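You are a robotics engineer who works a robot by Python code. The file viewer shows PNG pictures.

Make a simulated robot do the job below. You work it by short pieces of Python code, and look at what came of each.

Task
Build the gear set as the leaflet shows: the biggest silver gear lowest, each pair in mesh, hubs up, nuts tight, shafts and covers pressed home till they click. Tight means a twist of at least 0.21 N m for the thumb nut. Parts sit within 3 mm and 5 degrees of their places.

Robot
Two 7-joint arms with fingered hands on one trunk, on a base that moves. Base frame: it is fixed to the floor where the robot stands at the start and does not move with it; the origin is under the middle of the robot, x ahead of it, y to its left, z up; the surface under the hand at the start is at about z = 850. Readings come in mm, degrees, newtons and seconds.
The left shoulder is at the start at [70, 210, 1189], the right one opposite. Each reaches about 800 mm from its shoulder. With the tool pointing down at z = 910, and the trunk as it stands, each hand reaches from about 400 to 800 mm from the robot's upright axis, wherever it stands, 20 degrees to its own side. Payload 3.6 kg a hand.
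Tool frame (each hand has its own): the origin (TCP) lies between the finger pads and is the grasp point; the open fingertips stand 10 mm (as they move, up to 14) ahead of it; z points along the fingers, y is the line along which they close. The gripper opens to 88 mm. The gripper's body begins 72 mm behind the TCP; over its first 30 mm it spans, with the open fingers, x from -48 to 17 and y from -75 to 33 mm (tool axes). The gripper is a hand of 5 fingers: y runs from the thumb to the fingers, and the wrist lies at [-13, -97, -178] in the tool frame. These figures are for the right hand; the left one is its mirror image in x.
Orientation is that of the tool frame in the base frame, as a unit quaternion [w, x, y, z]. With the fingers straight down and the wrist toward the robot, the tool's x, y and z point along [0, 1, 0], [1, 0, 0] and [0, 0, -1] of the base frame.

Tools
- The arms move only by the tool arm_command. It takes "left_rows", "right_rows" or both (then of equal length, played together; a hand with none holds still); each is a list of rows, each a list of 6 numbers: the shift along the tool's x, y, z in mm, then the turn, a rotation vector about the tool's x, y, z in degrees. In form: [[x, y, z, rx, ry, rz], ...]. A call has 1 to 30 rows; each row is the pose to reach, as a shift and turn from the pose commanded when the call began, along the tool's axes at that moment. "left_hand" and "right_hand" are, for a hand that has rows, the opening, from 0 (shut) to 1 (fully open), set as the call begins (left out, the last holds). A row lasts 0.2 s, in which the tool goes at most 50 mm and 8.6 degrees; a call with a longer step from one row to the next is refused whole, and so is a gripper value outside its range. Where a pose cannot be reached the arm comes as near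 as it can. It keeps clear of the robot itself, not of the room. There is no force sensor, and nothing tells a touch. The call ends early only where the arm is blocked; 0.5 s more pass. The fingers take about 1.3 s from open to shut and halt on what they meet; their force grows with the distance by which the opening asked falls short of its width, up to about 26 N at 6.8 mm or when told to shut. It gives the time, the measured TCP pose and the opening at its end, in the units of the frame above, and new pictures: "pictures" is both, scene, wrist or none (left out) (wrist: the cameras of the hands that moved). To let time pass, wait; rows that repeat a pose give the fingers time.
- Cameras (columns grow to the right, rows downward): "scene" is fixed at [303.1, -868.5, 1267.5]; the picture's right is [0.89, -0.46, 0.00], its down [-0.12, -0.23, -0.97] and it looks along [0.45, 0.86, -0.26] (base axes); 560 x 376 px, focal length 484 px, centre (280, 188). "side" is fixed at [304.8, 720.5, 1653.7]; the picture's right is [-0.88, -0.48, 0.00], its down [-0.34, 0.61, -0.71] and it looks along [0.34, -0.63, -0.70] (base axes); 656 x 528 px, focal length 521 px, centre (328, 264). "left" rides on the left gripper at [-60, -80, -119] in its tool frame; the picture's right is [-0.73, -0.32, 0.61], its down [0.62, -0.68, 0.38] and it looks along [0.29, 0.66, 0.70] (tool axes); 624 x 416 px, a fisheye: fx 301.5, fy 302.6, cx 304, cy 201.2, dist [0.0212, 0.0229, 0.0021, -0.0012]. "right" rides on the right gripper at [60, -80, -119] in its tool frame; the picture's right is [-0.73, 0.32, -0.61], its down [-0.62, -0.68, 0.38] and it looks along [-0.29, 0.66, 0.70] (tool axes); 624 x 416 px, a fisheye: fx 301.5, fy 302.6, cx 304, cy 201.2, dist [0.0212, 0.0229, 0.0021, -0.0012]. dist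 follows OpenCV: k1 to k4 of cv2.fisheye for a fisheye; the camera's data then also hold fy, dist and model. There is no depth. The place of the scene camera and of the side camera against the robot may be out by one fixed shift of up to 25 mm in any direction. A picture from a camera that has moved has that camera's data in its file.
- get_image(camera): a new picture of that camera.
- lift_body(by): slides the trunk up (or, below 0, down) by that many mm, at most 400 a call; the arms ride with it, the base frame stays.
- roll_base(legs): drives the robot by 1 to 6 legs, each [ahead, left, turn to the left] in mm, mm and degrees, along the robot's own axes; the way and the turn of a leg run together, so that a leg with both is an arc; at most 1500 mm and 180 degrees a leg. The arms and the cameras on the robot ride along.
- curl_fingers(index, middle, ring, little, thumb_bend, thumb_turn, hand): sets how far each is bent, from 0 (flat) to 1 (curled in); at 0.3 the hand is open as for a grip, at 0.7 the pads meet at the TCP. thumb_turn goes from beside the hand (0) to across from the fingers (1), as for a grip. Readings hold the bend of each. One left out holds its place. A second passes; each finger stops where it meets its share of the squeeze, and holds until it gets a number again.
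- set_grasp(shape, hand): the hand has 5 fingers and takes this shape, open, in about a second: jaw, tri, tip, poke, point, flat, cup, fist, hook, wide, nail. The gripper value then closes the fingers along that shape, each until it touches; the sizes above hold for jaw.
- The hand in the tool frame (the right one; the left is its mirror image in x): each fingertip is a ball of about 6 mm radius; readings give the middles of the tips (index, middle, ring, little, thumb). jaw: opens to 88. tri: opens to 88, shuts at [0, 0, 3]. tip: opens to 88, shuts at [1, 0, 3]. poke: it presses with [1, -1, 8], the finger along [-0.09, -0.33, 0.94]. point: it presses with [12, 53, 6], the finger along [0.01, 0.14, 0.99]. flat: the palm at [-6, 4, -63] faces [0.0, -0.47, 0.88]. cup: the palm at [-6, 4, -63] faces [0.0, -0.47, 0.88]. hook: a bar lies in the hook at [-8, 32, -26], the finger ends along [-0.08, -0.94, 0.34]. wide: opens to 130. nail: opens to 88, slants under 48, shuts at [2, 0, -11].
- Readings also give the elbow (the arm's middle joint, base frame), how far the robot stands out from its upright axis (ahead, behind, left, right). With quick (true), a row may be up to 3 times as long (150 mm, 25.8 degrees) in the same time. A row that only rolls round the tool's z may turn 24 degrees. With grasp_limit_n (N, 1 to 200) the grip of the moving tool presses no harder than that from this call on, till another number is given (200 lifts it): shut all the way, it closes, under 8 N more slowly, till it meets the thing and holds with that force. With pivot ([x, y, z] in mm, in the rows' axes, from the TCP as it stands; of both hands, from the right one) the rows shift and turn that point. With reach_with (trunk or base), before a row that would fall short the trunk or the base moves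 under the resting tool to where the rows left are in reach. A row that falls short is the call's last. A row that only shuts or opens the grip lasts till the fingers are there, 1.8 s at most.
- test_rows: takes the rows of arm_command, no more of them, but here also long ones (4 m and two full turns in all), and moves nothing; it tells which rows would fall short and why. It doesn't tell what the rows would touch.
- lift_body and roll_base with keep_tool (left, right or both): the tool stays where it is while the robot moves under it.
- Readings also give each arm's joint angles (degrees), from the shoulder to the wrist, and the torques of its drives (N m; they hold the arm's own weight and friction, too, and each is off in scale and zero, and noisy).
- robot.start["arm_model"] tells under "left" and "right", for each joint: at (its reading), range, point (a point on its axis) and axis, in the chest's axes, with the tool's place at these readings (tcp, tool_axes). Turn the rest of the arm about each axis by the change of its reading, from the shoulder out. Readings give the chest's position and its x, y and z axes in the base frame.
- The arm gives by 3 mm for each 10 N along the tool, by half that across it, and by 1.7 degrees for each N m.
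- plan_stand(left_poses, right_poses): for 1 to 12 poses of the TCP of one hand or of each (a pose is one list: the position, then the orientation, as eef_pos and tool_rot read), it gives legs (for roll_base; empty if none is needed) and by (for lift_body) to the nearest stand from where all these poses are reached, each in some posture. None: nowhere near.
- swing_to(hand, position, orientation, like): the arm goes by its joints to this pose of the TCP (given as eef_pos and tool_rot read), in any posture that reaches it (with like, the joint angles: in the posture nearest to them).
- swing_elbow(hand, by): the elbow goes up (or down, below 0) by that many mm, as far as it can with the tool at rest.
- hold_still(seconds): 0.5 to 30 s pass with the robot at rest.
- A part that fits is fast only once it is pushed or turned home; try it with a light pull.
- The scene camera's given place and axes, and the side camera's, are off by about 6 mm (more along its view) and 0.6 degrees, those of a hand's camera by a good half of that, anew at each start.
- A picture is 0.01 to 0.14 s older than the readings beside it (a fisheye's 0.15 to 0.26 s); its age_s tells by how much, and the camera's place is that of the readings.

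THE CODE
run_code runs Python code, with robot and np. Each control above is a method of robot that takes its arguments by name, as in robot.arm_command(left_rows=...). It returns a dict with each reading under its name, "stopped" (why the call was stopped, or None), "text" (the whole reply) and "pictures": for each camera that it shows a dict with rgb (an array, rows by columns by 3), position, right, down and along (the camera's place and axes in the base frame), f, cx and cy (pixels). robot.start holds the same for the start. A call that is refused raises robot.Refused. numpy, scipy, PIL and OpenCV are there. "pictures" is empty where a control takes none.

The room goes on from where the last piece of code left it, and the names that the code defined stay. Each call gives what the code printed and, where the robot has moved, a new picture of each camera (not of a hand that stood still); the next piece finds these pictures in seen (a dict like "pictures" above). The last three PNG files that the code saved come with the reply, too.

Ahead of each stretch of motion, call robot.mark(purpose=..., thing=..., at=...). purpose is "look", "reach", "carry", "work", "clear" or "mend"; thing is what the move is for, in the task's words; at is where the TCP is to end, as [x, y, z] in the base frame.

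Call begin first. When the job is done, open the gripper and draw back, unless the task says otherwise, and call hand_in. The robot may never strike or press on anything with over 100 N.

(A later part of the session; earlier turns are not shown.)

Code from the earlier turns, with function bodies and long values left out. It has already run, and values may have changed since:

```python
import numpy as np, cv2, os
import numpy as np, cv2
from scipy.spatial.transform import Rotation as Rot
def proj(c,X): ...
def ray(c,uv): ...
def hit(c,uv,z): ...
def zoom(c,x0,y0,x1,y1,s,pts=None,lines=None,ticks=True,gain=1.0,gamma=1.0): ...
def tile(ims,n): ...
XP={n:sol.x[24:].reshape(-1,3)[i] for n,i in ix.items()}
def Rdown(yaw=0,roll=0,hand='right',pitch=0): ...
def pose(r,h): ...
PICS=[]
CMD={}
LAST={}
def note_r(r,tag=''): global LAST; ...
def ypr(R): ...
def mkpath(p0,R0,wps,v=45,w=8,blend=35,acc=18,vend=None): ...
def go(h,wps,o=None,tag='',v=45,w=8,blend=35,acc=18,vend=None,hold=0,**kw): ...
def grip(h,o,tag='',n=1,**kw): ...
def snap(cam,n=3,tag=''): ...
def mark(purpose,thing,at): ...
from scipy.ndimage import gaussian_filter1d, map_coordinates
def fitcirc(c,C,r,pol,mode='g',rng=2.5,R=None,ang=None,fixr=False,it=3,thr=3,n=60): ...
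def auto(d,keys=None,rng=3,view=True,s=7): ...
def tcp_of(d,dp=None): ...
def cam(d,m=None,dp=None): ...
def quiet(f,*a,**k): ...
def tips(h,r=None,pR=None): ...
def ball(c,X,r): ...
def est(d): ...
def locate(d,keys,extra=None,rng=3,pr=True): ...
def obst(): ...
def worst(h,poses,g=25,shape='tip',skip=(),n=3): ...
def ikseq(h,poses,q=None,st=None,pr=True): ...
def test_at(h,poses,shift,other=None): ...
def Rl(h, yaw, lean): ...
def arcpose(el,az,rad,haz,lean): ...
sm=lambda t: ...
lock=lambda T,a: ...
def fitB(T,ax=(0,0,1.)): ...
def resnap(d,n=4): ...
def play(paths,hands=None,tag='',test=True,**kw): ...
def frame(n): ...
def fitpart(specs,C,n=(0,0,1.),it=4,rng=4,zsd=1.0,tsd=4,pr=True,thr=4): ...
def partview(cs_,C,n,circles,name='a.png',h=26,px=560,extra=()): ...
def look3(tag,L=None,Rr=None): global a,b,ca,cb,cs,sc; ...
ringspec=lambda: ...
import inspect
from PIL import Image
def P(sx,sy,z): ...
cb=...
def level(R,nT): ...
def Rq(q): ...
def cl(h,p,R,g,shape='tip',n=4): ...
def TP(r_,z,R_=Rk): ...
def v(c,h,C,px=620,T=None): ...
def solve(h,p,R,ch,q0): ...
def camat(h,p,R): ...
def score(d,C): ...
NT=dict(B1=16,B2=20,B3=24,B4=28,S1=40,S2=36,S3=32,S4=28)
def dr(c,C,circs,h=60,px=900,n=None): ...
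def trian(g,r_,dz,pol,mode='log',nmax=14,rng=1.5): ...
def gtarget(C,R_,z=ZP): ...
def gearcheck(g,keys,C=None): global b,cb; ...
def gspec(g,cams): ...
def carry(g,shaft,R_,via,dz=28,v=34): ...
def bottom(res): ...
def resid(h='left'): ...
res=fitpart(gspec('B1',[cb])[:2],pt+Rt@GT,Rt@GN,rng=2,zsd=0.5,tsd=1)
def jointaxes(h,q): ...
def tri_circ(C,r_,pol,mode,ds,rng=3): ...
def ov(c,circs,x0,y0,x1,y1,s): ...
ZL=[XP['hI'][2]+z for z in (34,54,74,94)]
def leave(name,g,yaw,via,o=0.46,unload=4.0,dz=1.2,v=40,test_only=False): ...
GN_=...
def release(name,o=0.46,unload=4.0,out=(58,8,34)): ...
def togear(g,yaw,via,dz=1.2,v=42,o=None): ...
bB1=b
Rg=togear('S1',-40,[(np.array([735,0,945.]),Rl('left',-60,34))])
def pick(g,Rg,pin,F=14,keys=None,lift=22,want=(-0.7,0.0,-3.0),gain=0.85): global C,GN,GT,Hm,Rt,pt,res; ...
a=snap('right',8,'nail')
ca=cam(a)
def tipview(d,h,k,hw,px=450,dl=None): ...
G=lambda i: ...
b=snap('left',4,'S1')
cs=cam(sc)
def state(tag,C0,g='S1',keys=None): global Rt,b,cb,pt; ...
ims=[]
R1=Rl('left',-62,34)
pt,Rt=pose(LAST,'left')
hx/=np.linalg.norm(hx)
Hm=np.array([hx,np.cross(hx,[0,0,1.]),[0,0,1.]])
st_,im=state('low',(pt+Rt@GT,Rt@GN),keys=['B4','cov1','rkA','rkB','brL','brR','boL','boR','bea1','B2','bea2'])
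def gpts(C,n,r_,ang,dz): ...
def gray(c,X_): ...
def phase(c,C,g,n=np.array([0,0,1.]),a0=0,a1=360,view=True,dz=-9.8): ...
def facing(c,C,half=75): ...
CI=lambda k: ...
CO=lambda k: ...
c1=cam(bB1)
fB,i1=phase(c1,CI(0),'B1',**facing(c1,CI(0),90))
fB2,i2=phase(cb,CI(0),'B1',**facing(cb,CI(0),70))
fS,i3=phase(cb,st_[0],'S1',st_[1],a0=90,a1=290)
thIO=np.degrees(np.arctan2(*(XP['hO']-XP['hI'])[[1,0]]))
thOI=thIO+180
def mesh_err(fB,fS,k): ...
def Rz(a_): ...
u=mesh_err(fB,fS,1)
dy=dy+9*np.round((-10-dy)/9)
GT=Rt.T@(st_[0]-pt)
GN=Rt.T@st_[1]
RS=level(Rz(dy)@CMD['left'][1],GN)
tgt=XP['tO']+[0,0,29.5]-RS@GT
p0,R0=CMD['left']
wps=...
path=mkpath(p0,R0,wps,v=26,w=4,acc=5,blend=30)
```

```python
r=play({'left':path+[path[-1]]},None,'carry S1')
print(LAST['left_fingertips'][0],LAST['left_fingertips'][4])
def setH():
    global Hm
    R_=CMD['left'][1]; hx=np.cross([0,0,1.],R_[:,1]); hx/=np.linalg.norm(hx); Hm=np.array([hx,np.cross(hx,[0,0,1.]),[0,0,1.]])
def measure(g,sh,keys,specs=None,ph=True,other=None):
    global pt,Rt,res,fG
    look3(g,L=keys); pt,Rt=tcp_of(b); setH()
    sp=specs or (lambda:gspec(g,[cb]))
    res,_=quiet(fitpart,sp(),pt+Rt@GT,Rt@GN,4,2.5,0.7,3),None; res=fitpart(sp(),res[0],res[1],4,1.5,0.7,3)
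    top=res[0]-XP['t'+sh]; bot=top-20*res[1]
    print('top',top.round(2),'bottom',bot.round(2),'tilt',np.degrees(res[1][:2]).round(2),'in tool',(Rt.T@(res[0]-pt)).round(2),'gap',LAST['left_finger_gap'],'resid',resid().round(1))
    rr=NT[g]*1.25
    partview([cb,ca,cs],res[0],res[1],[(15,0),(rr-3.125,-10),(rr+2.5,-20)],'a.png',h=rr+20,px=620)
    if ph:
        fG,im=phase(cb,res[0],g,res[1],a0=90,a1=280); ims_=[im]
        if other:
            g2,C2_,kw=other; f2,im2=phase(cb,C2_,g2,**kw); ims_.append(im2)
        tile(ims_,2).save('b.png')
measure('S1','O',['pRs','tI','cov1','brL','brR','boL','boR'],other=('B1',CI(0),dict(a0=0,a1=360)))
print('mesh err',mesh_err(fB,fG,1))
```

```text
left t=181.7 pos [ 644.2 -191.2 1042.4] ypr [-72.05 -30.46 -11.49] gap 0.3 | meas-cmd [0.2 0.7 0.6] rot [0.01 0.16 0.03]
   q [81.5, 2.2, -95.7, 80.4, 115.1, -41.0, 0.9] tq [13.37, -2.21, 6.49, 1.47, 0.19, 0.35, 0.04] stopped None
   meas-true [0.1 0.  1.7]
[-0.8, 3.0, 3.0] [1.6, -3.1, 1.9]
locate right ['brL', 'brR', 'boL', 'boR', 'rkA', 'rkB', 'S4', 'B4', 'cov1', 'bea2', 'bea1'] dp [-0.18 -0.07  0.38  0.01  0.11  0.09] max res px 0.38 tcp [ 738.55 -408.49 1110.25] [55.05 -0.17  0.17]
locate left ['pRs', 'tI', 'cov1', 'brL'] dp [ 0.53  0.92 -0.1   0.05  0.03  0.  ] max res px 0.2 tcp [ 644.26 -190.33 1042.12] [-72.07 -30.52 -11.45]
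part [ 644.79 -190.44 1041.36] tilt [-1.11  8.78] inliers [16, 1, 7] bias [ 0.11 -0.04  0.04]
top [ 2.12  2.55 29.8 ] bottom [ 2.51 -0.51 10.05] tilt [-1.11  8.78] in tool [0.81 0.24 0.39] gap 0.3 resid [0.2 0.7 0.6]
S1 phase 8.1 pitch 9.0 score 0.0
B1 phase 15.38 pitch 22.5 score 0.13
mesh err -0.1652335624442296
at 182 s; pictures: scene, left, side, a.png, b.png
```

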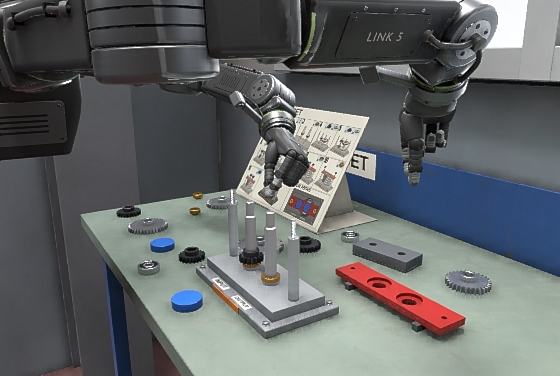

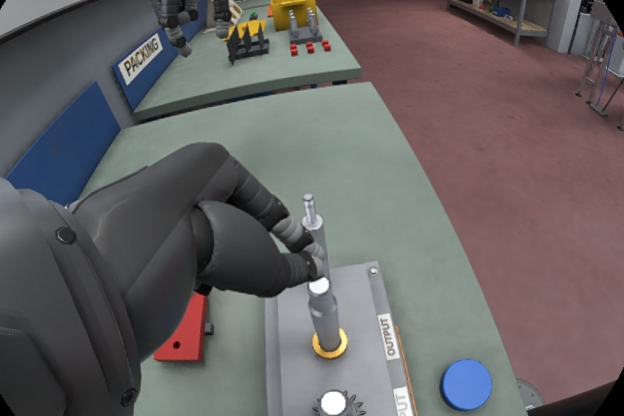

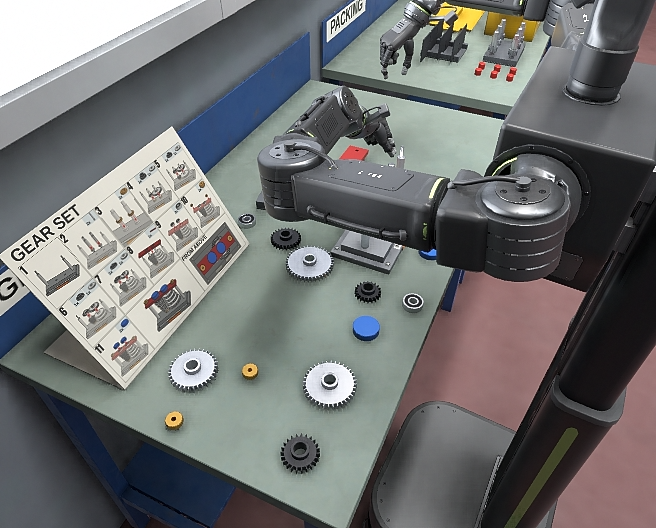

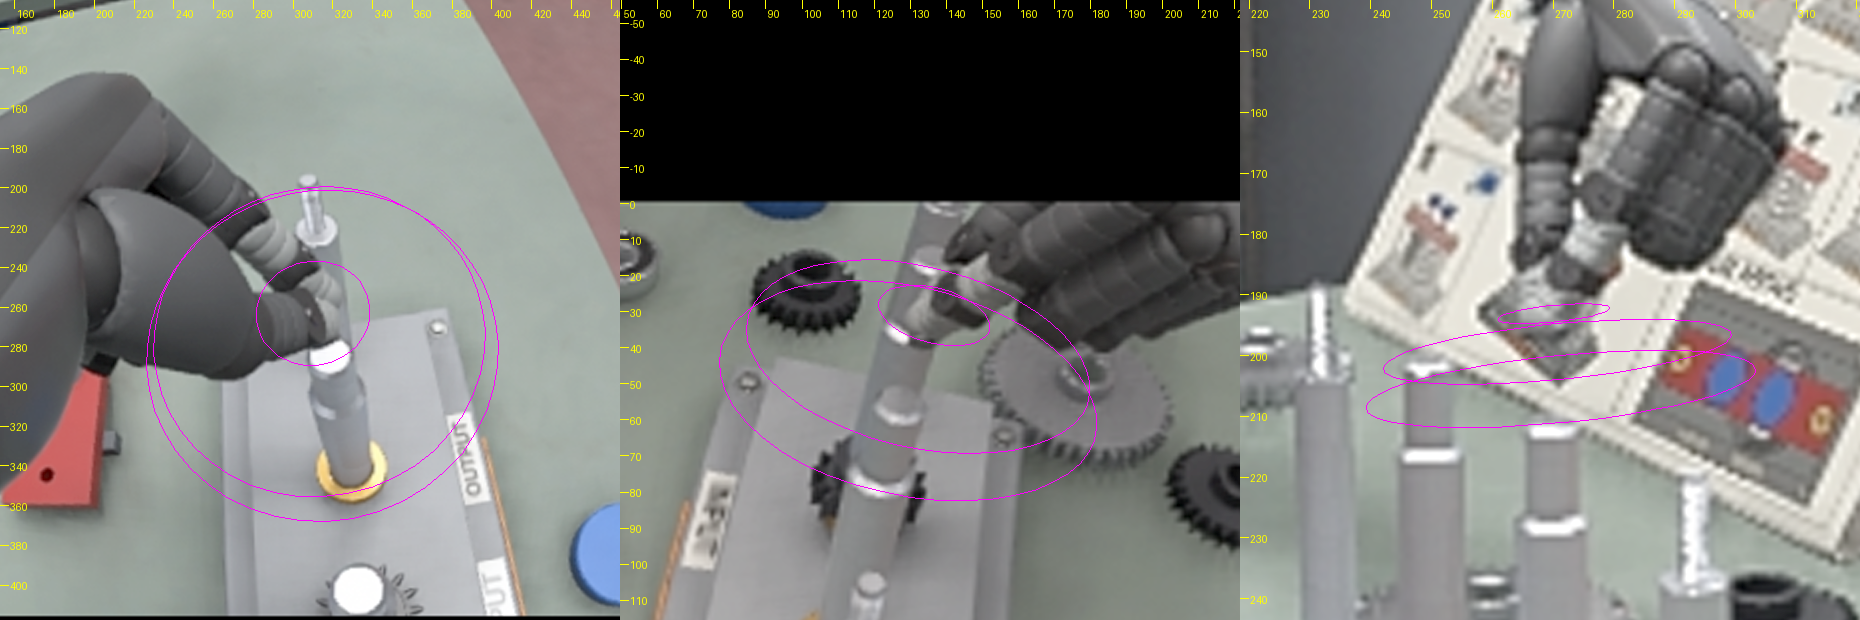

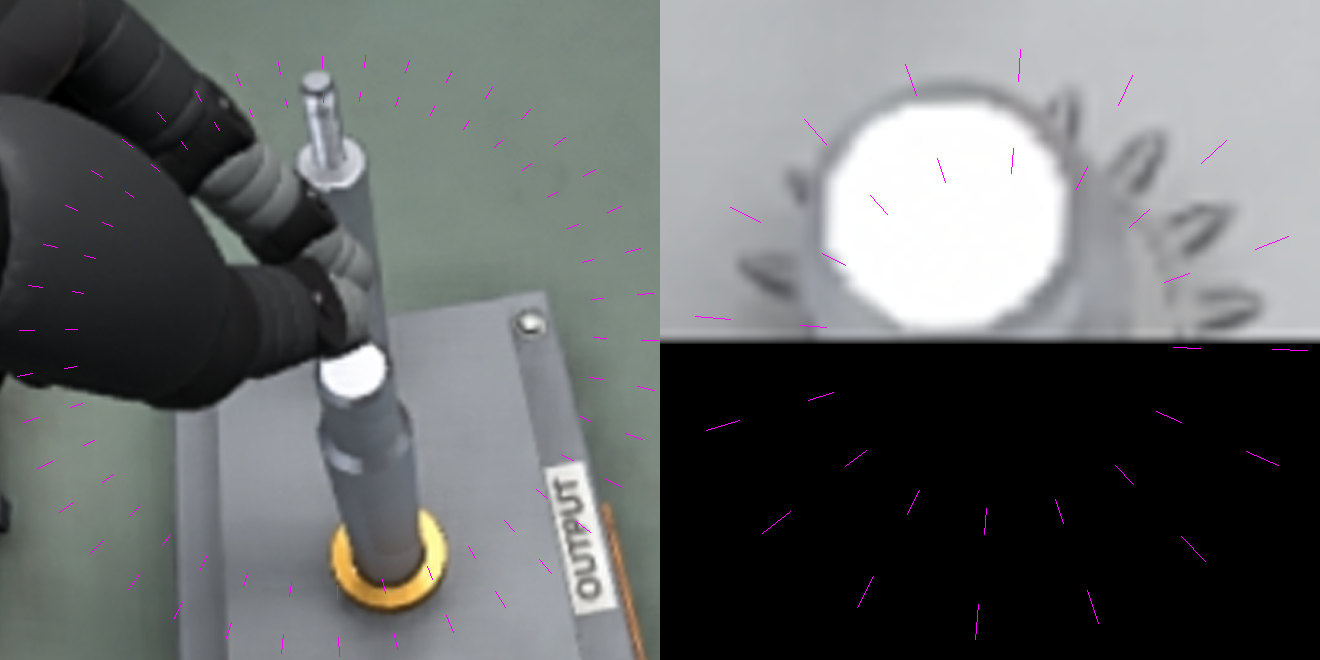

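```python
sd=snap('side',6,'fell'); cd=cam(sd)
X_=hit(ca,[159,48],872.4) if False else None
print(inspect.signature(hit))
u=proj(ca,np.array([725,25,872.4])); print(u,proj(cd,np.array([725,25,872.4])))
f=fitcirc(ca,np.array([727,22,862.7]),46.9,-1,'log',10); print(f['C'],f['r'],f['rms'],f['share'])
f1=fitcirc(cd,np.r_[f['C'][:2],872.4],10.35,1,'log',6); print(f1['C'],f1['r'],f1['rms'],f1['share'])
o_,im=auto(a,['B4','B2','bea2','bea1','cov1'])
C=np.r_[f['C'][:2],872.4]
partview([ca,cd],C,np.array([0,0,1.]),[(10.35,0),(46.9,-9.7),(52.5,-20)],'a.png',h=75,px=700)
for yw in [-45,-30,-15,0]:
    R_=Rdown(yw)
    for nm,k in [('tO','O'),('tI','I')]:
        print(yw,k,cl('left',XP[nm]-[0,0,54],R_,21,'tri',n=5))
```

```text
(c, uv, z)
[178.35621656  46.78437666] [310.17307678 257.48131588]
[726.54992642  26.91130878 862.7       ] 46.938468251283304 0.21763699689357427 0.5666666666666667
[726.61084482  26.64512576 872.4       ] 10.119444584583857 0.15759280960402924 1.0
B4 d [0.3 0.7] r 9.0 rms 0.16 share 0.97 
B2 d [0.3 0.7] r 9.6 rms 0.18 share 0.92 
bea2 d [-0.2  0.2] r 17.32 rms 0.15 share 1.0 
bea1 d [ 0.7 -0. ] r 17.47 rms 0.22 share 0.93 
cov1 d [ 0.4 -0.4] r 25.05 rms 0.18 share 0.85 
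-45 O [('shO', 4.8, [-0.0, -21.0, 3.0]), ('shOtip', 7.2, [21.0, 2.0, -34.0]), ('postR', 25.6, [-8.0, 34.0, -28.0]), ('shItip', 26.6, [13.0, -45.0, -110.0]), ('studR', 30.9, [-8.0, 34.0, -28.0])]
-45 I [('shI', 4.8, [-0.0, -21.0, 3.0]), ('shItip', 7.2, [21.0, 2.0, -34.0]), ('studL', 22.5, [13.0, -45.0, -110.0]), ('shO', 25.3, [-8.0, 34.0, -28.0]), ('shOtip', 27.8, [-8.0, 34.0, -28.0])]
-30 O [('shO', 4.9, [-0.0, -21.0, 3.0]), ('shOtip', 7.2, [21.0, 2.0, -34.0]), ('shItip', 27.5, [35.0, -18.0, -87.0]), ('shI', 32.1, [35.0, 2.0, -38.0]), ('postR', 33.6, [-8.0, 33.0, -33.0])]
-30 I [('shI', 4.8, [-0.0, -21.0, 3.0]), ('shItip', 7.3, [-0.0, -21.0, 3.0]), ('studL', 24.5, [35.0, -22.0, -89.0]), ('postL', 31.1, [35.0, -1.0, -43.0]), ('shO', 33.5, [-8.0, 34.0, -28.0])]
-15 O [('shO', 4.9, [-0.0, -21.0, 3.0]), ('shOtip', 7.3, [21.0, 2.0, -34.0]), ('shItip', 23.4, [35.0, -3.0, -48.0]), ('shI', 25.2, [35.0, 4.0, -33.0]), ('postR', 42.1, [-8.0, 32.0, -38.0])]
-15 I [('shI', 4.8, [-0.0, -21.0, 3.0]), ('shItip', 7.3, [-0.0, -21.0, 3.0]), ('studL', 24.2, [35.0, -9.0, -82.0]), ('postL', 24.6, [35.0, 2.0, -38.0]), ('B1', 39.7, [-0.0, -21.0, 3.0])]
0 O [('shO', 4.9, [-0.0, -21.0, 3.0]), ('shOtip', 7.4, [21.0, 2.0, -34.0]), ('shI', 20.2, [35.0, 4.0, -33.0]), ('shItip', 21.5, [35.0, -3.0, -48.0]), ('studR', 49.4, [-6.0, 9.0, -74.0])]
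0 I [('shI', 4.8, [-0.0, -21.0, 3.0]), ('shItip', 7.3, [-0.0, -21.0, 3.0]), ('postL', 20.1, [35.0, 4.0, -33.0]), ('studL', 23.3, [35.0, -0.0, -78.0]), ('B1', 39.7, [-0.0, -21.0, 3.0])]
at 182 s; pictures: a.png
```

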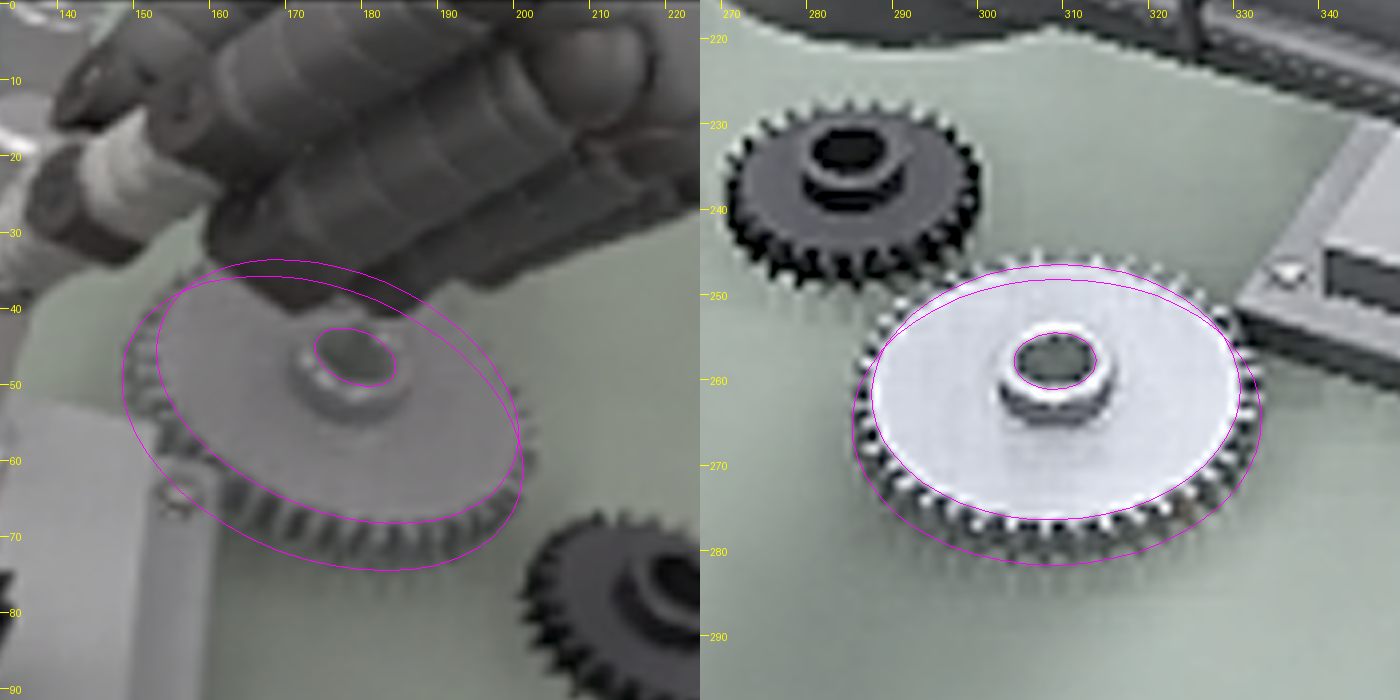

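```python
XP['S1']=np.array([726.6,26.8,872.4])
mark('mend',GN_['S1'],XP['S1'])
r=robot.set_grasp(shape='tri',hand='left'); note_r(r,'tri'); print(LAST['left_fingertips'])
est(b)
RV=Rdown(-45)
PT=np.array([1.0,0.3,3.0])   # hub centre between thumb and the two fingers (first guess)
p=np.r_[XP['S1'][:2],872.4-1.6]-RV@PT
p0,R0=CMD['left']
path=mkpath(p0,R0,[(np.array([705,-85,1040.]),Rl('left',-58,20)),(p+[0,0,45],RV),(p,RV)],v=42,acc=9,blend=30)
print(worst('left',path,28,'tri')[:4])
r=play({'left':path+[path[-1]]},{'left':0.47},'to S1 tri')
KS1=['B4','cov1','rkA','rkB','brL','brR','boL','boR','bea1','B2','bea2']
def tricheck(g,keys,C=None,save='a.png'):
    global b,cb,pt,Rt
    b=snap('left',4,g); locate(b,keys); cb=cam(b); pt,Rt=tcp_of(b); setH()
    C=XP[g] if C is None else C
    f=fitcirc(cb,C,10.35,1,'log',3); T=tips('left',pR=(pt,Rt))
    print('bore',f['C'].round(2),round(f['r'],2),round(f['share'],2),'in tool',(Rt.T@(f['C']-pt)).round(2),'| tips rel',[(Hm@(T[k]-f['C'])).round(1).tolist() for k in (0,1,4)],'gap',LAST['left_finger_gap'],'vis-cmd',(pt-CMD['left'][0]).round(1))
    u=proj(cb,f['C']); im=zoom(cb,int(u[0])-70,int(u[1])-70,int(u[0])+70,int(u[1])+70,5.5,lines=[ball(cb,T[k],6) for k in (0,1,4)],gamma=.6 if g[0]=='B' else 1.1)
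    if save: im.save(save)
    return f['C'],im
C,im=tricheck('S1',KS1); print(LAST['left_fingertips'])
```

```text
[[-4.9, 42.7, 3.7], [7.3, 43.5, 3.9], [20.2, -7.2, -48.0], [29.8, -6.5, -53.0], [-0.2, -45.2, 2.2]]
[('table', np.float64(11.6), 11, [-0.0, -28.0, 3.0]), ('shItip', np.float64(23.1), 2, [-0.0, -28.0, 3.0]), ('shOtip', np.float64(24.8), 0, [7.0, 28.0, 3.0])]
left t=185.8 pos [724.4  25.7 872.6] ypr [-4.508e+01 -4.000e-02  1.100e-01] gap 41.5 | meas-cmd [-1.3 -0.6 -1.2] rot [ 0.11  0.04 -0.08]
   q [80.8, 25.1, -120.3, 101.3, 32.5, -35.2, 67.1] tq [11.87, -1.22, 5.88, 1.28, -0.34, 0.08, 0.07] stopped None
   meas-true [-1.1  0.3  0.2]
locate left ['rkA', 'rkB', 'brL'] dp [ 0.35  0.11  1.   -0.09 -0.05  0.08] max res px 0.13 tcp [724.55  25.72 874.46] [-4.495e+01  2.000e-02  1.000e-02]
bore [726.32  26.99 872.4 ] 10.5 0.8 in tool [2.15 0.35 2.06] | tips rel [[-9.4, 26.8, -1.0], [5.6, 26.4, -1.3], [-1.8, -26.5, -0.2]] gap 41.5 vis-cmd [-1.1 -0.6  0.7]
[[-7.3, 27.1, 3.1], [7.7, 26.8, 3.4], [20.4, -5.4, -45.8], [31.0, -7.5, -51.4], [0.4, -26.1, 2.3]]
at 186 s; pictures: scene, left, side, a.png
```

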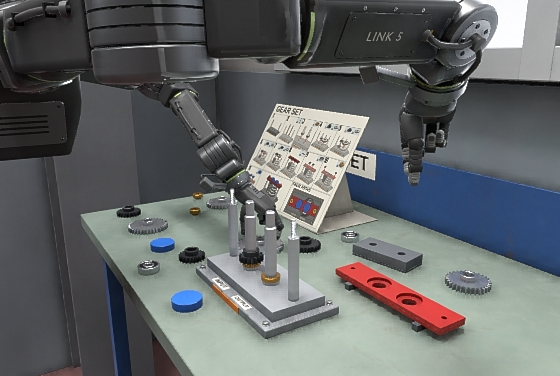

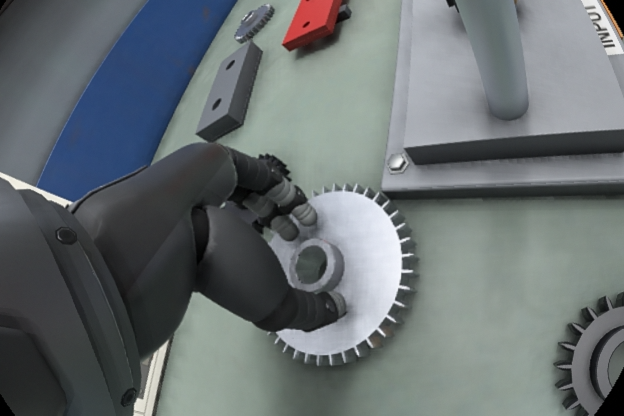

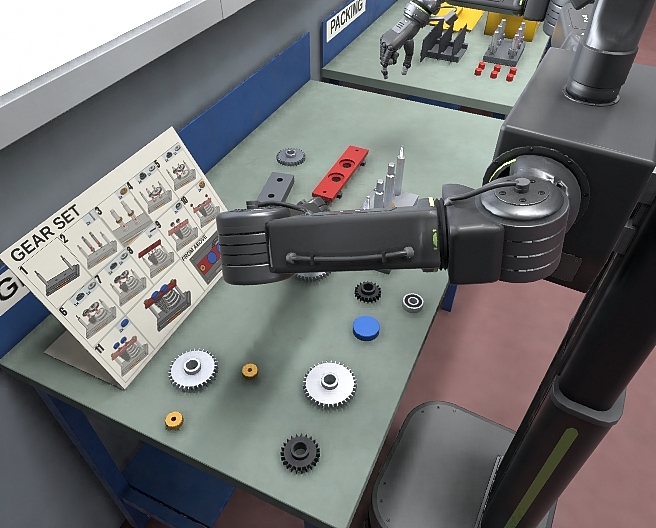

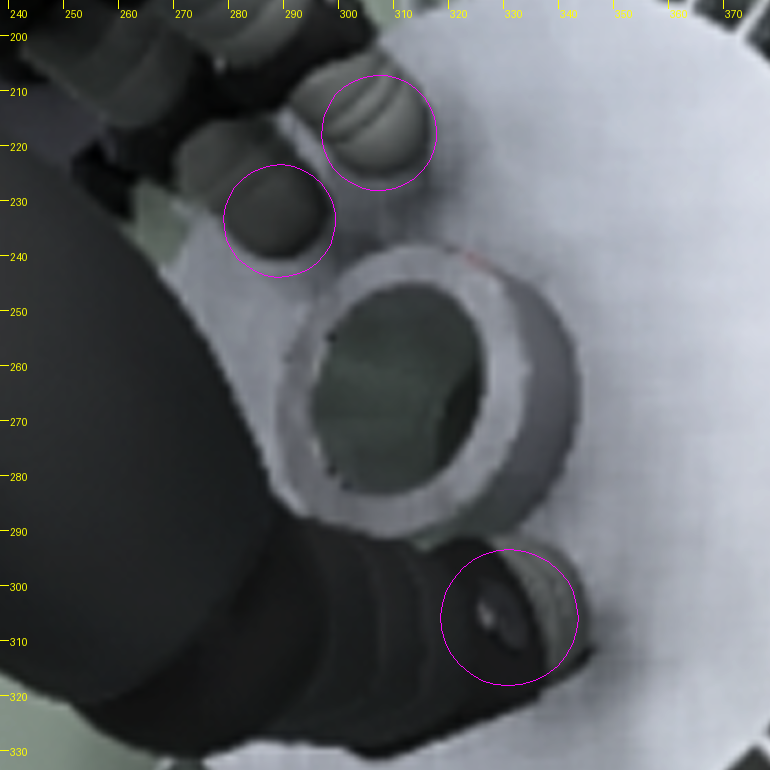

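```python
tq_free=np.array(LAST['left_joint torques'])
def force(tq0,X_=None,h='left'):
    q=np.array(LAST[h+'_joint angles']); Pj,Aj=jointaxes(h,q); X_=np.array(LAST[h+'_eef_pos']) if X_ is None else X_
    dt=np.array(LAST[h+'_joint torques'])-tq0
    J=np.array([-np.cross(Aj[i],X_-Pj[i])/1000 for i in range(7)]); w=np.array([1,1,1,1,4,4,4.])
    return np.linalg.lstsq(J*w[:,None],dt*w,rcond=None)[0].round(1)
p=CMD['left'][0]+RV@np.array([1.7,0,0])
r=play({'left':[(p+[0,0,-1],RV),(p+[0,0,-4.2],RV),(p+[0,0,-4.2],RV)]},None,'touch S1'); print('F',force(tq_free))
C,im1=tricheck('S1',KS1)
st_,_=state('open',(C,np.array([0,0,1.])))
```

```text
left t=186.5 pos [725.8  26.1 871.4] ypr [-4.508e+01 -4.000e-02  1.100e-01] gap 41.3 | meas-cmd [-1.1 -1.4  1.8] rot [ 0.11  0.04 -0.08]
   q [80.5, 25.2, -120.2, 100.9, 32.3, -34.9, 66.9] tq [9.0, -1.31, 3.48, 1.34, 0.13, 0.01, -0.05] stopped None
   meas-true [-0.9 -0.5  3.2]
F [1.4 0.2 5.9]
locate left ['rkA', 'rkB', 'brL'] dp [ 0.31  0.22  0.44 -0.05 -0.04  0.08] max res px 0.14 tcp [725.27  26.36 871.86] [-4.493e+01  6.000e-02  1.000e-02]
bore [726.07  26.41 872.4 ] 10.24 0.72 in tool [ 0.6   0.53 -0.54] | tips rel [[-7.2, 24.9, -3.4], [7.1, 26.3, -3.9], [-0.2, -26.6, -2.9]] gap 41.3 vis-cmd [-1.6 -1.1  2.3]
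open t 186.5 gap 41.3 tcp z 871.87 cmd 869.6 gear [725.93  26.61 872.84] n [-0. -0.] in tool [ 0.66  0.32 -0.97] tips [-7.2 25.1 -3.9] [ -0.3 -26.4  -3.3] tq [9.0, -1.31, 3.48, 1.34, 0.13, 0.01, -0.05]
at 186 s; pictures: scene, side, a.png
```

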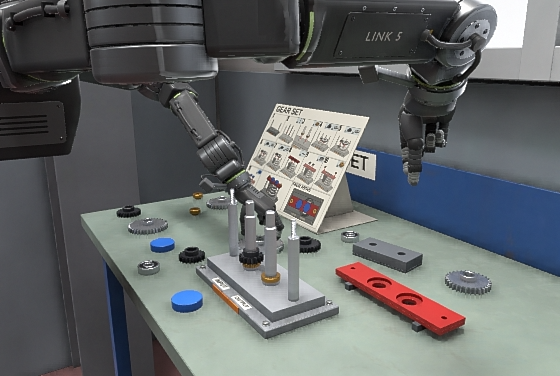

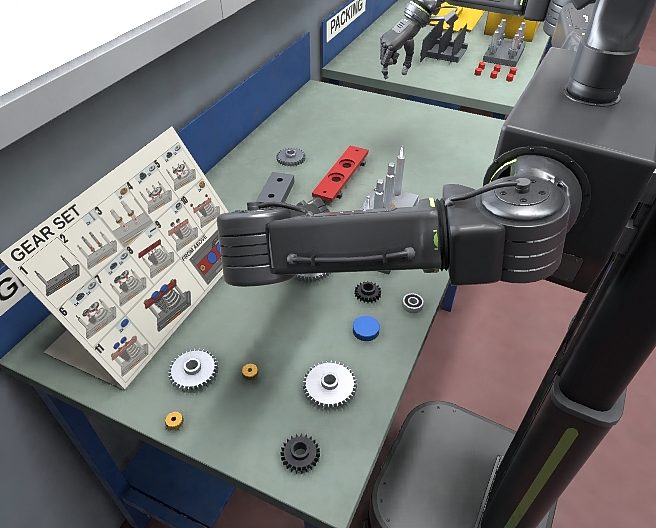

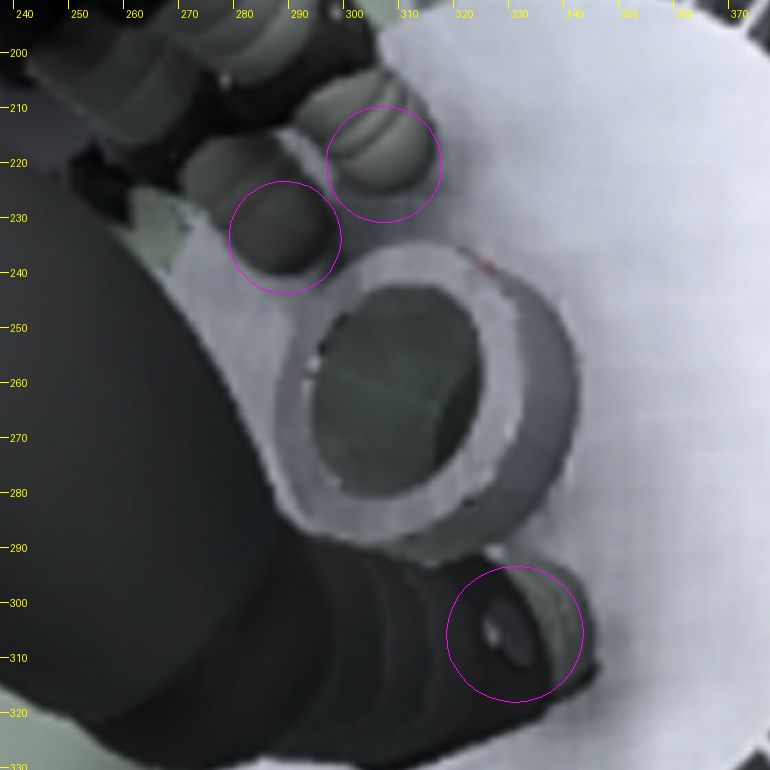

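```python
grip('left',0.0,'shut S1 tri',n=4,grasp_limit_n=16)
C,im1=tricheck('S1',KS1); st_,_=state('shut',st_); print(LAST['left_fingertips'])
p=CMD['left'][0].copy()
if 18<LAST['left_finger_gap']<30:
    r=play({'left':[(p+[0,0,2.5],RV),(p+[0,0,5],RV),(p+[0,0,20],RV),(p+[0,0,20],RV)]},None,'proof lift'); print('F',force(tq_free))
    st_,_=state('lifted',(st_[0]+[0,0,15],st_[1])); C,im2=tricheck('S1',KS1,st_[0]);print(LAST['left_fingertips'])
    tile([im1,im2],2).save('a.png')
```

```text
left t=188.0 pos [725.9  26.1 872.4] ypr [-45.08   0.     0.  ] gap 20.3 | meas-cmd [-1.  -1.4  2.8] rot [ 0.    0.   -0.08]
   q [80.5, 25.2, -120.1, 100.9, 32.4, -34.9, 66.9] tq [8.41, -0.36, 2.74, 1.02, 0.01, -0.33, -0.03] stopped None
locate left ['rkA', 'rkB', 'brL'] dp [ 0.41  0.23  0.79 -0.07 -0.06  0.09] max res px 0.17 tcp [725.49  26.05 872.98] [-44.92   0.11  -0.12]
bore [726.    26.62 872.4 ] 10.16 0.55 in tool [ 0.77 -0.04  0.58] | tips rel [[-8.8, 14.8, -4.4], [6.9, 17.0, -2.5], [-1.1, -19.8, -3.0]] gap 20.3 vis-cmd [-1.4 -1.5  3.4]
shut t 188.0 gap 20.3 tcp z 872.97 cmd 869.6 gear [725.93  26.78 872.72] n [-0.3 -0. ] in tool [ 0.83 -0.2   0.25] tips [-8.9 14.9 -4.7] [ -1.2 -19.6  -3.3] tq [8.41, -0.36, 2.74, 1.02, 0.01, -0.33, -0.03]
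[[-8.1, 14.7, 5.0], [7.6, 17.0, 3.1], [20.8, -5.3, -47.3], [31.0, -7.5, -51.4], [-0.3, -19.8, 3.5]]
left t=189.5 pos [726.5  26.3 888.8] ypr [-45.08   0.     0.  ] gap 2.6 | meas-cmd [-0.4 -1.2 -0.8] rot [ 0.    0.   -0.08]
   q [83.0, 25.9, -119.9, 103.2, 34.9, -36.0, 66.0] tq [12.45, -0.58, 5.74, 1.7, -0.34, 0.03, 0.06] stopped None
   meas-true [-0.2 -0.3  0.6]
F [ 1.3 -1.8 -2.5]
lifted t 189.5 gap 2.6 tcp z 888.75 cmd 889.6 gear [725.42  27.35 888.13] n [-2.3  2.3] in tool [-0.01 -1.44  0.62] tips [-7.1  8.6 -2.6] [ 0.4 -6.2 -1. ] tq [12.45, -0.58, 5.74, 1.7, -0.34, 0.03, 0.06]
locate left ['rkA', 'rkB', 'brL'] dp [ 0.1   0.12  0.33 -0.04 -0.03  0.06] max res px 0.22 tcp [726.45  26.33 888.75] [-4.499e+01  0.000e+00  4.000e-02]
bore [725.16  27.13 888.13] 10.5 0.15 in tool [-0.35 -1.47  0.62] | tips rel [[-6.7, 8.7, -2.6], [8.1, 8.8, -1.4], [0.8, -6.1, -1.0]] gap 2.6 vis-cmd [-0.4 -1.2 -0.8]
[[-7.1, 7.2, 3.2], [7.7, 7.3, 2.0], [21.2, -5.6, -47.5], [29.9, -6.3, -53.5], [0.4, -7.6, 1.6]]
at 189 s; pictures: scene, left, side, a.png
```

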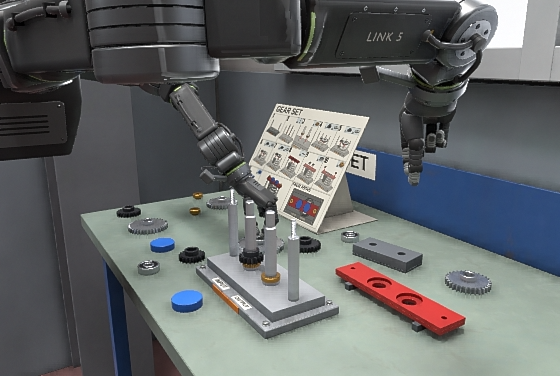

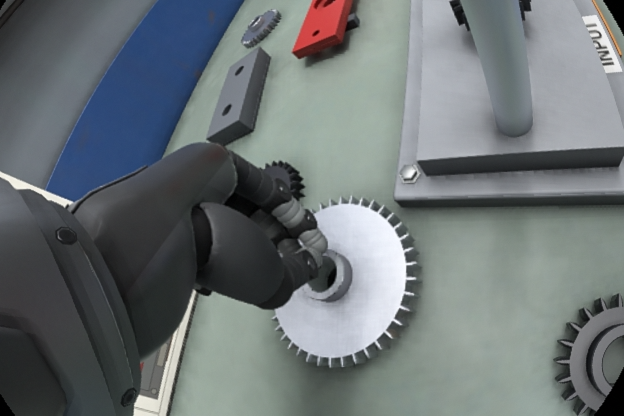

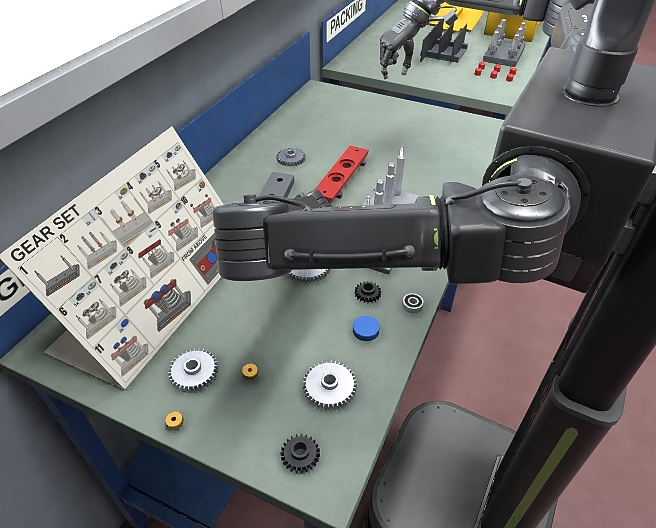

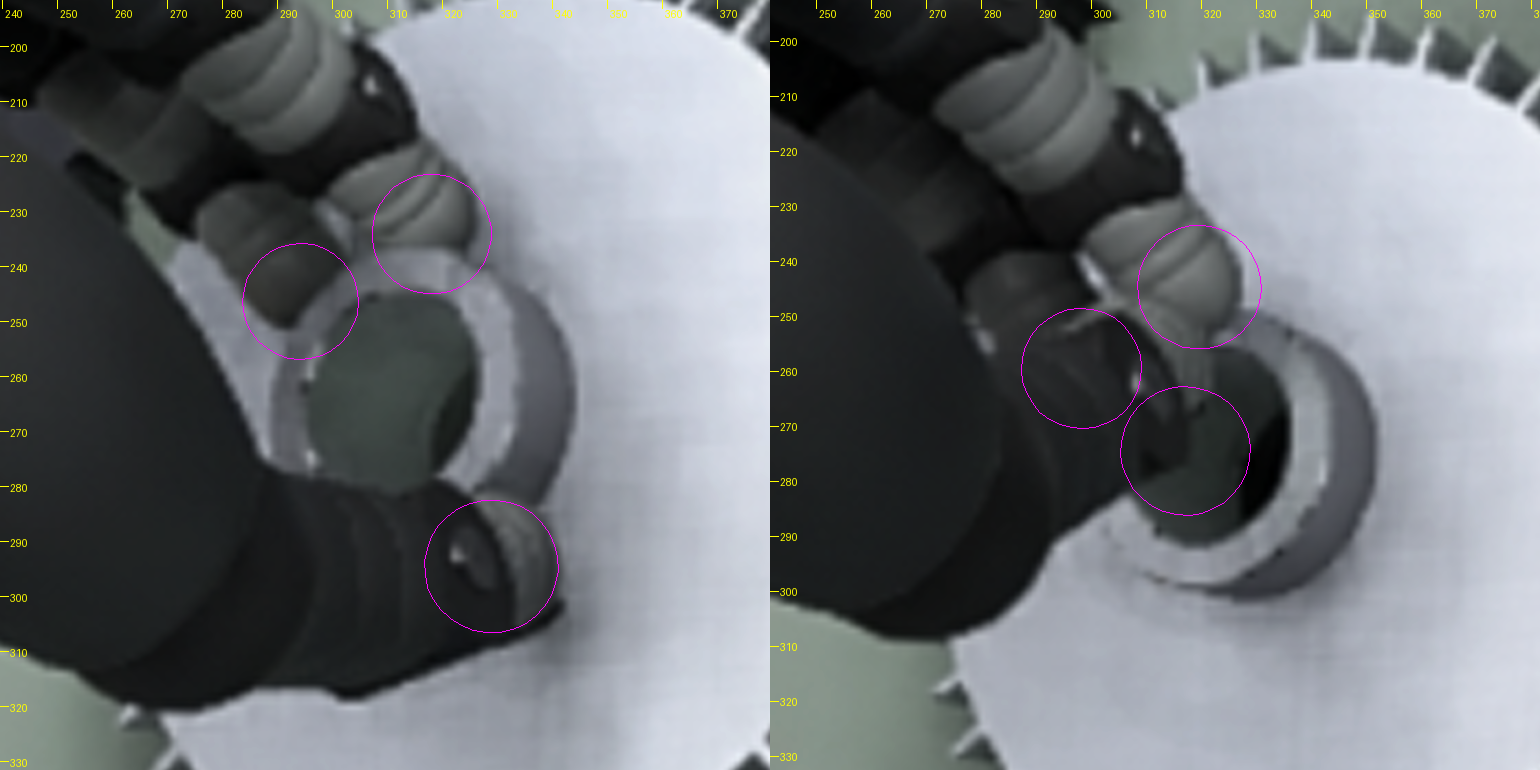

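```python
f=fitcirc(cb,XP['S1']-[0,0,9.7],46.9,-1,'log',4); print(f['C'],f['r'],f['rms'],f['share']); XP['S1'][:2]=f['C'][:2]
r=robot.set_grasp(shape='wide',hand='left'); note_r(r,'wide'); print(LAST['left_fingertips'],LAST['left_finger_gap'],LAST['left_bend'])
est(b)
RW=Rdown(-72); PW=np.array([3.0,0,0])
p=np.r_[XP['S1'][:2],870.0]-RW@PW
p0,R0=CMD['left']
path=mkpath(p0,R0,[(p+[0,0,14],RW),(p,RW)],v=12,acc=5,blend=5)
print(len(path),worst('left',path,62,'jaw')[:4])
mark('mend',GN_['S1'],p-[0,0,13])
r=play({'left':path+[path[-1]]},{'left':0.86},'over S1 wide',grasp_limit_n=200); print(LAST['left_fingertips'],LAST['left_finger_gap'],LAST['left_bend'])
def rimcheck(g,keys,C=None,n=np.array([0,0,1.]),free=False,save='a.png'):
    global b,cb,pt,Rt,res
    b=snap('left',4,g); locate(b,keys); cb=cam(b); pt,Rt=tcp_of(b); setH()
    C=XP[g] if C is None else C
    zs,ts=(2.0,4) if free else (0.2,0.3)
    res=quiet(fitpart,gspec(g,[cb]),C,n,4,3,zs,ts); res=fitpart(gspec(g,[cb]),res[0],res[1],4,2,zs,ts)
    T=tips('left',pR=(pt,Rt))-res[0]
    print('in tool',(Rt.T@(res[0]-pt)).round(2),'n',np.degrees(Hm@res[1])[:2].round(1),'| tips (r,x,h over bottom)',[(round(float(np.hypot(*t[:2])),1),round(float(Hm[0]@t),1),round(float(t@res[1]+20),1)) for t in T],'gap',LAST['left_finger_gap'],'vis-cmd',(pt-CMD['left'][0]).round(1))
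    rr=NT[g]*1.25; u=proj(cb,res[0]-[0,0,10]); h=int(rr*2+45)
    im=zoom(cb,int(u[0])-h,int(u[1])-h,int(u[0])+h,int(u[1])+h,430/h,lines=[proj(cb,gpts(res[0],res[1],rr-3.125,np.arange(0,361,6),-9.8))],gamma=.6 if g[0]=='B' else .9)
    if save: im.save(save)
    return im
KS1=['B4','cov1','rkA','rkB','brL','brR','boL','boR','bea1','B2','bea2']
im=rimcheck('S1',KS1)
```

```text
[730.17967596  30.17313881 862.7       ] 46.95184149170042 0.1665965046236585 0.75
[[-7.5, 65.4, -8.9], [8.2, 66.9, -8.1], [23.8, 66.2, -11.1], [39.3, 59.1, -25.3], [0.8, -68.2, -10.3]] 126.4 [0.17, 0.18, 0.16, 0.12, 0.05, 1.0]
7 [('table', np.float64(7.8), 6, [-0.0, -62.0, 3.0]), ('foot', np.float64(31.5), 6, [-7.0, 62.0, 3.0]), ('plate', np.float64(49.6), 6, [-8.0, 55.0, -28.0])]
left t=192.3 pos [727.1  28.9 870.5] ypr [-72.06  -0.28   0.3 ] gap 111.1 | meas-cmd [-0.2 -0.3  0.5] rot [ 0.3   0.28 -0.05]
   q [95.9, 13.5, -143.4, 92.8, 55.3, -1.6, 41.6] tq [13.06, -0.21, 4.84, -0.28, -0.13, 0.22, -0.01] stopped None
   meas-true [-0.5 -0.6  1.1]
[[-4.6, 61.5, -5.2], [9.0, 62.3, -3.7], [22.9, 62.9, -6.8], [35.8, 57.2, -24.0], [-0.5, -62.1, -6.0]] 111.1 [0.21, 0.22, 0.2, 0.13, 0.0, 1.0]
locate left ['rkB', 'brL'] dp [ 0.82  0.14  0.99 -0.11 -0.07  0.12] max res px 0.18 tcp [727.18  29.07 871.47] [-72.    -0.15   0.22]
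part [730.08  29.65 872.41] tilt [0.07 0.02] inliers [54, 24, 40] bias [ 0.06 -0.1   0.04]
in tool [ 2.93  0.34 -0.95] n [ 0.1 -0. ] | tips (r,x,h over bottom) [(61.6, -7.5, 24.0), (62.3, 6.1, 22.5), (65.7, 20.0, 25.6), (65.8, 32.9, 42.8), (62.5, -3.4, 25.3)] gap 111.1 vis-cmd [-0.1 -0.2  1.5]
at 192 s; pictures: scene, left, side, a.png
```

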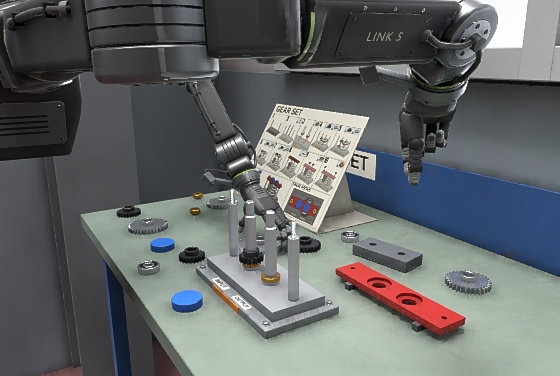

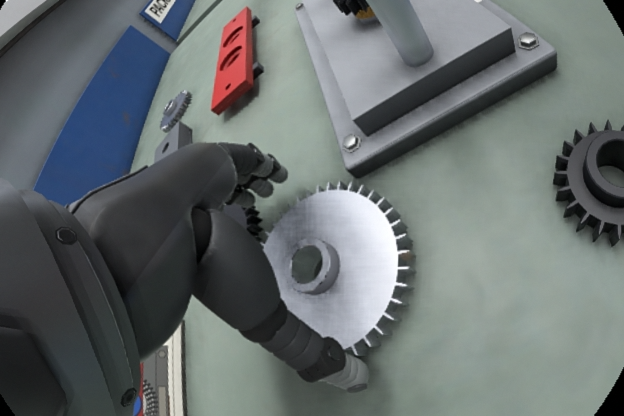

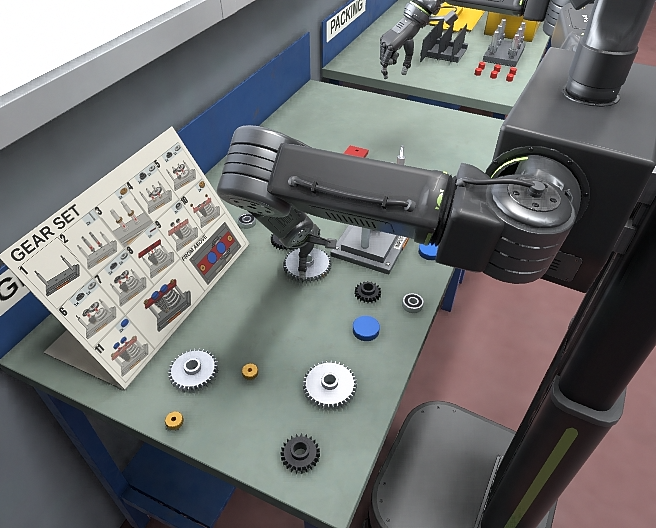

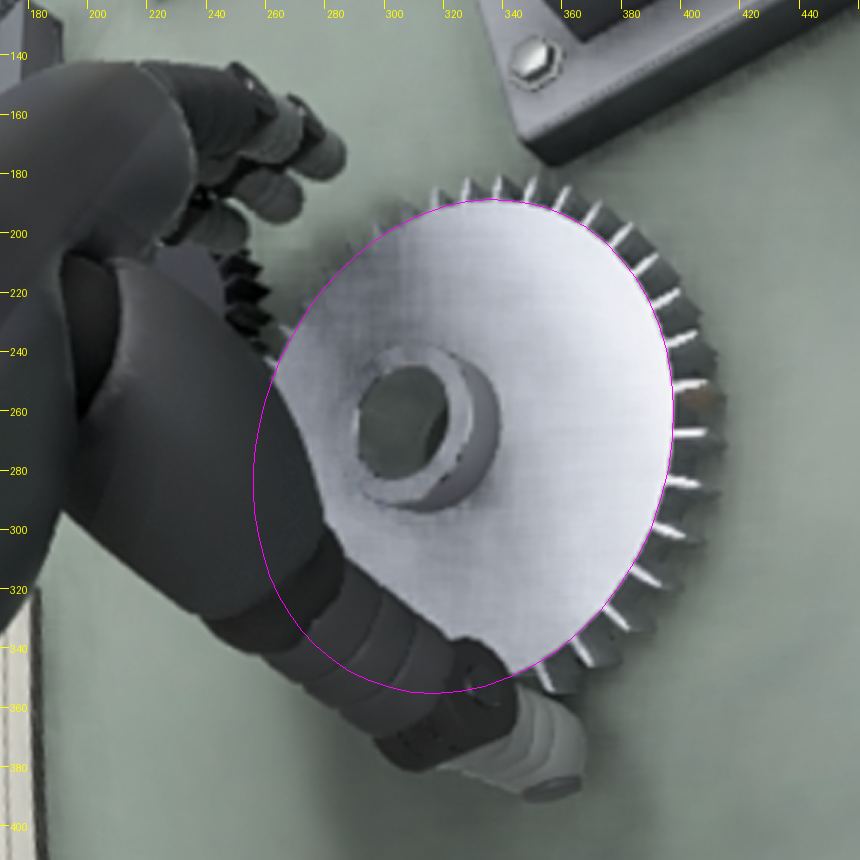

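```python
def onx(d,uv,x):
    c=cam(d); p_,R_=tcp_of(d); o=R_.T@(np.array(c['position'])-p_); v_=R_.T@np.asarray(ray(c,np.array(uv,float))).ravel()[-3:]; return o+v_*(x-o[0])/v_[0]
print(ray(cb,np.array([300.,200.])))
def gridview(d,k,x,ys,zs,box,s):
    c=cam(d); p_,R_=tcp_of(d); lines=[]
    for y in ys: lines.append(proj(c,p_+np.array([[x,y,z] for z in zs])@R_.T))
    for z in zs: lines.append(proj(c,p_+np.array([[x,y,z] for y in ys])@R_.T))
    T=tips('left',r=d['r'],pR=(p_,R_)); lines.append(ball(c,T[k],6))
    return zoom(c,*box,s,lines=lines,gamma=.55)
G=lambda i:[x for x in PICS if x['id']==i][0]
i1=gridview(b,4,0,[-70,-60,-50,-40],[-36,-26,-16,-6],(270,300,380,410),7)
i2=gridview(G(143),4,-0.8,[-60,-50,-40],[-28,-18,-8,2],(270,280,380,390),7)
i3=gridview(b,0,-5,[40,50,60,70],[-35,-25,-15,-5],(220,125,300,205),770/80)
tile([i1,i2,i3],3).save('a.png')
```

```text
[ 0.48673258 -0.53733359 -0.68874089]
at 192 s; pictures: none, as the robot has not moved
```

View a.png

```text
The path a.png is not an absolute path, it should start with `/`. Maybe you meant /a.png?
```

```python
im=tile([i1,i2,i3],3); im.save('grid.png'); print(im.size, os.getcwd())
```

```text
(2310, 770) /workdir/runs/start0
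at 192 s; pictures: none, as the robot has not moved
```

```python
tile([i1,i2,i3],3).resize((1890,630),Image.LANCZOS).save('a.png')
```

```text
at 192 s; pictures: a.png
```

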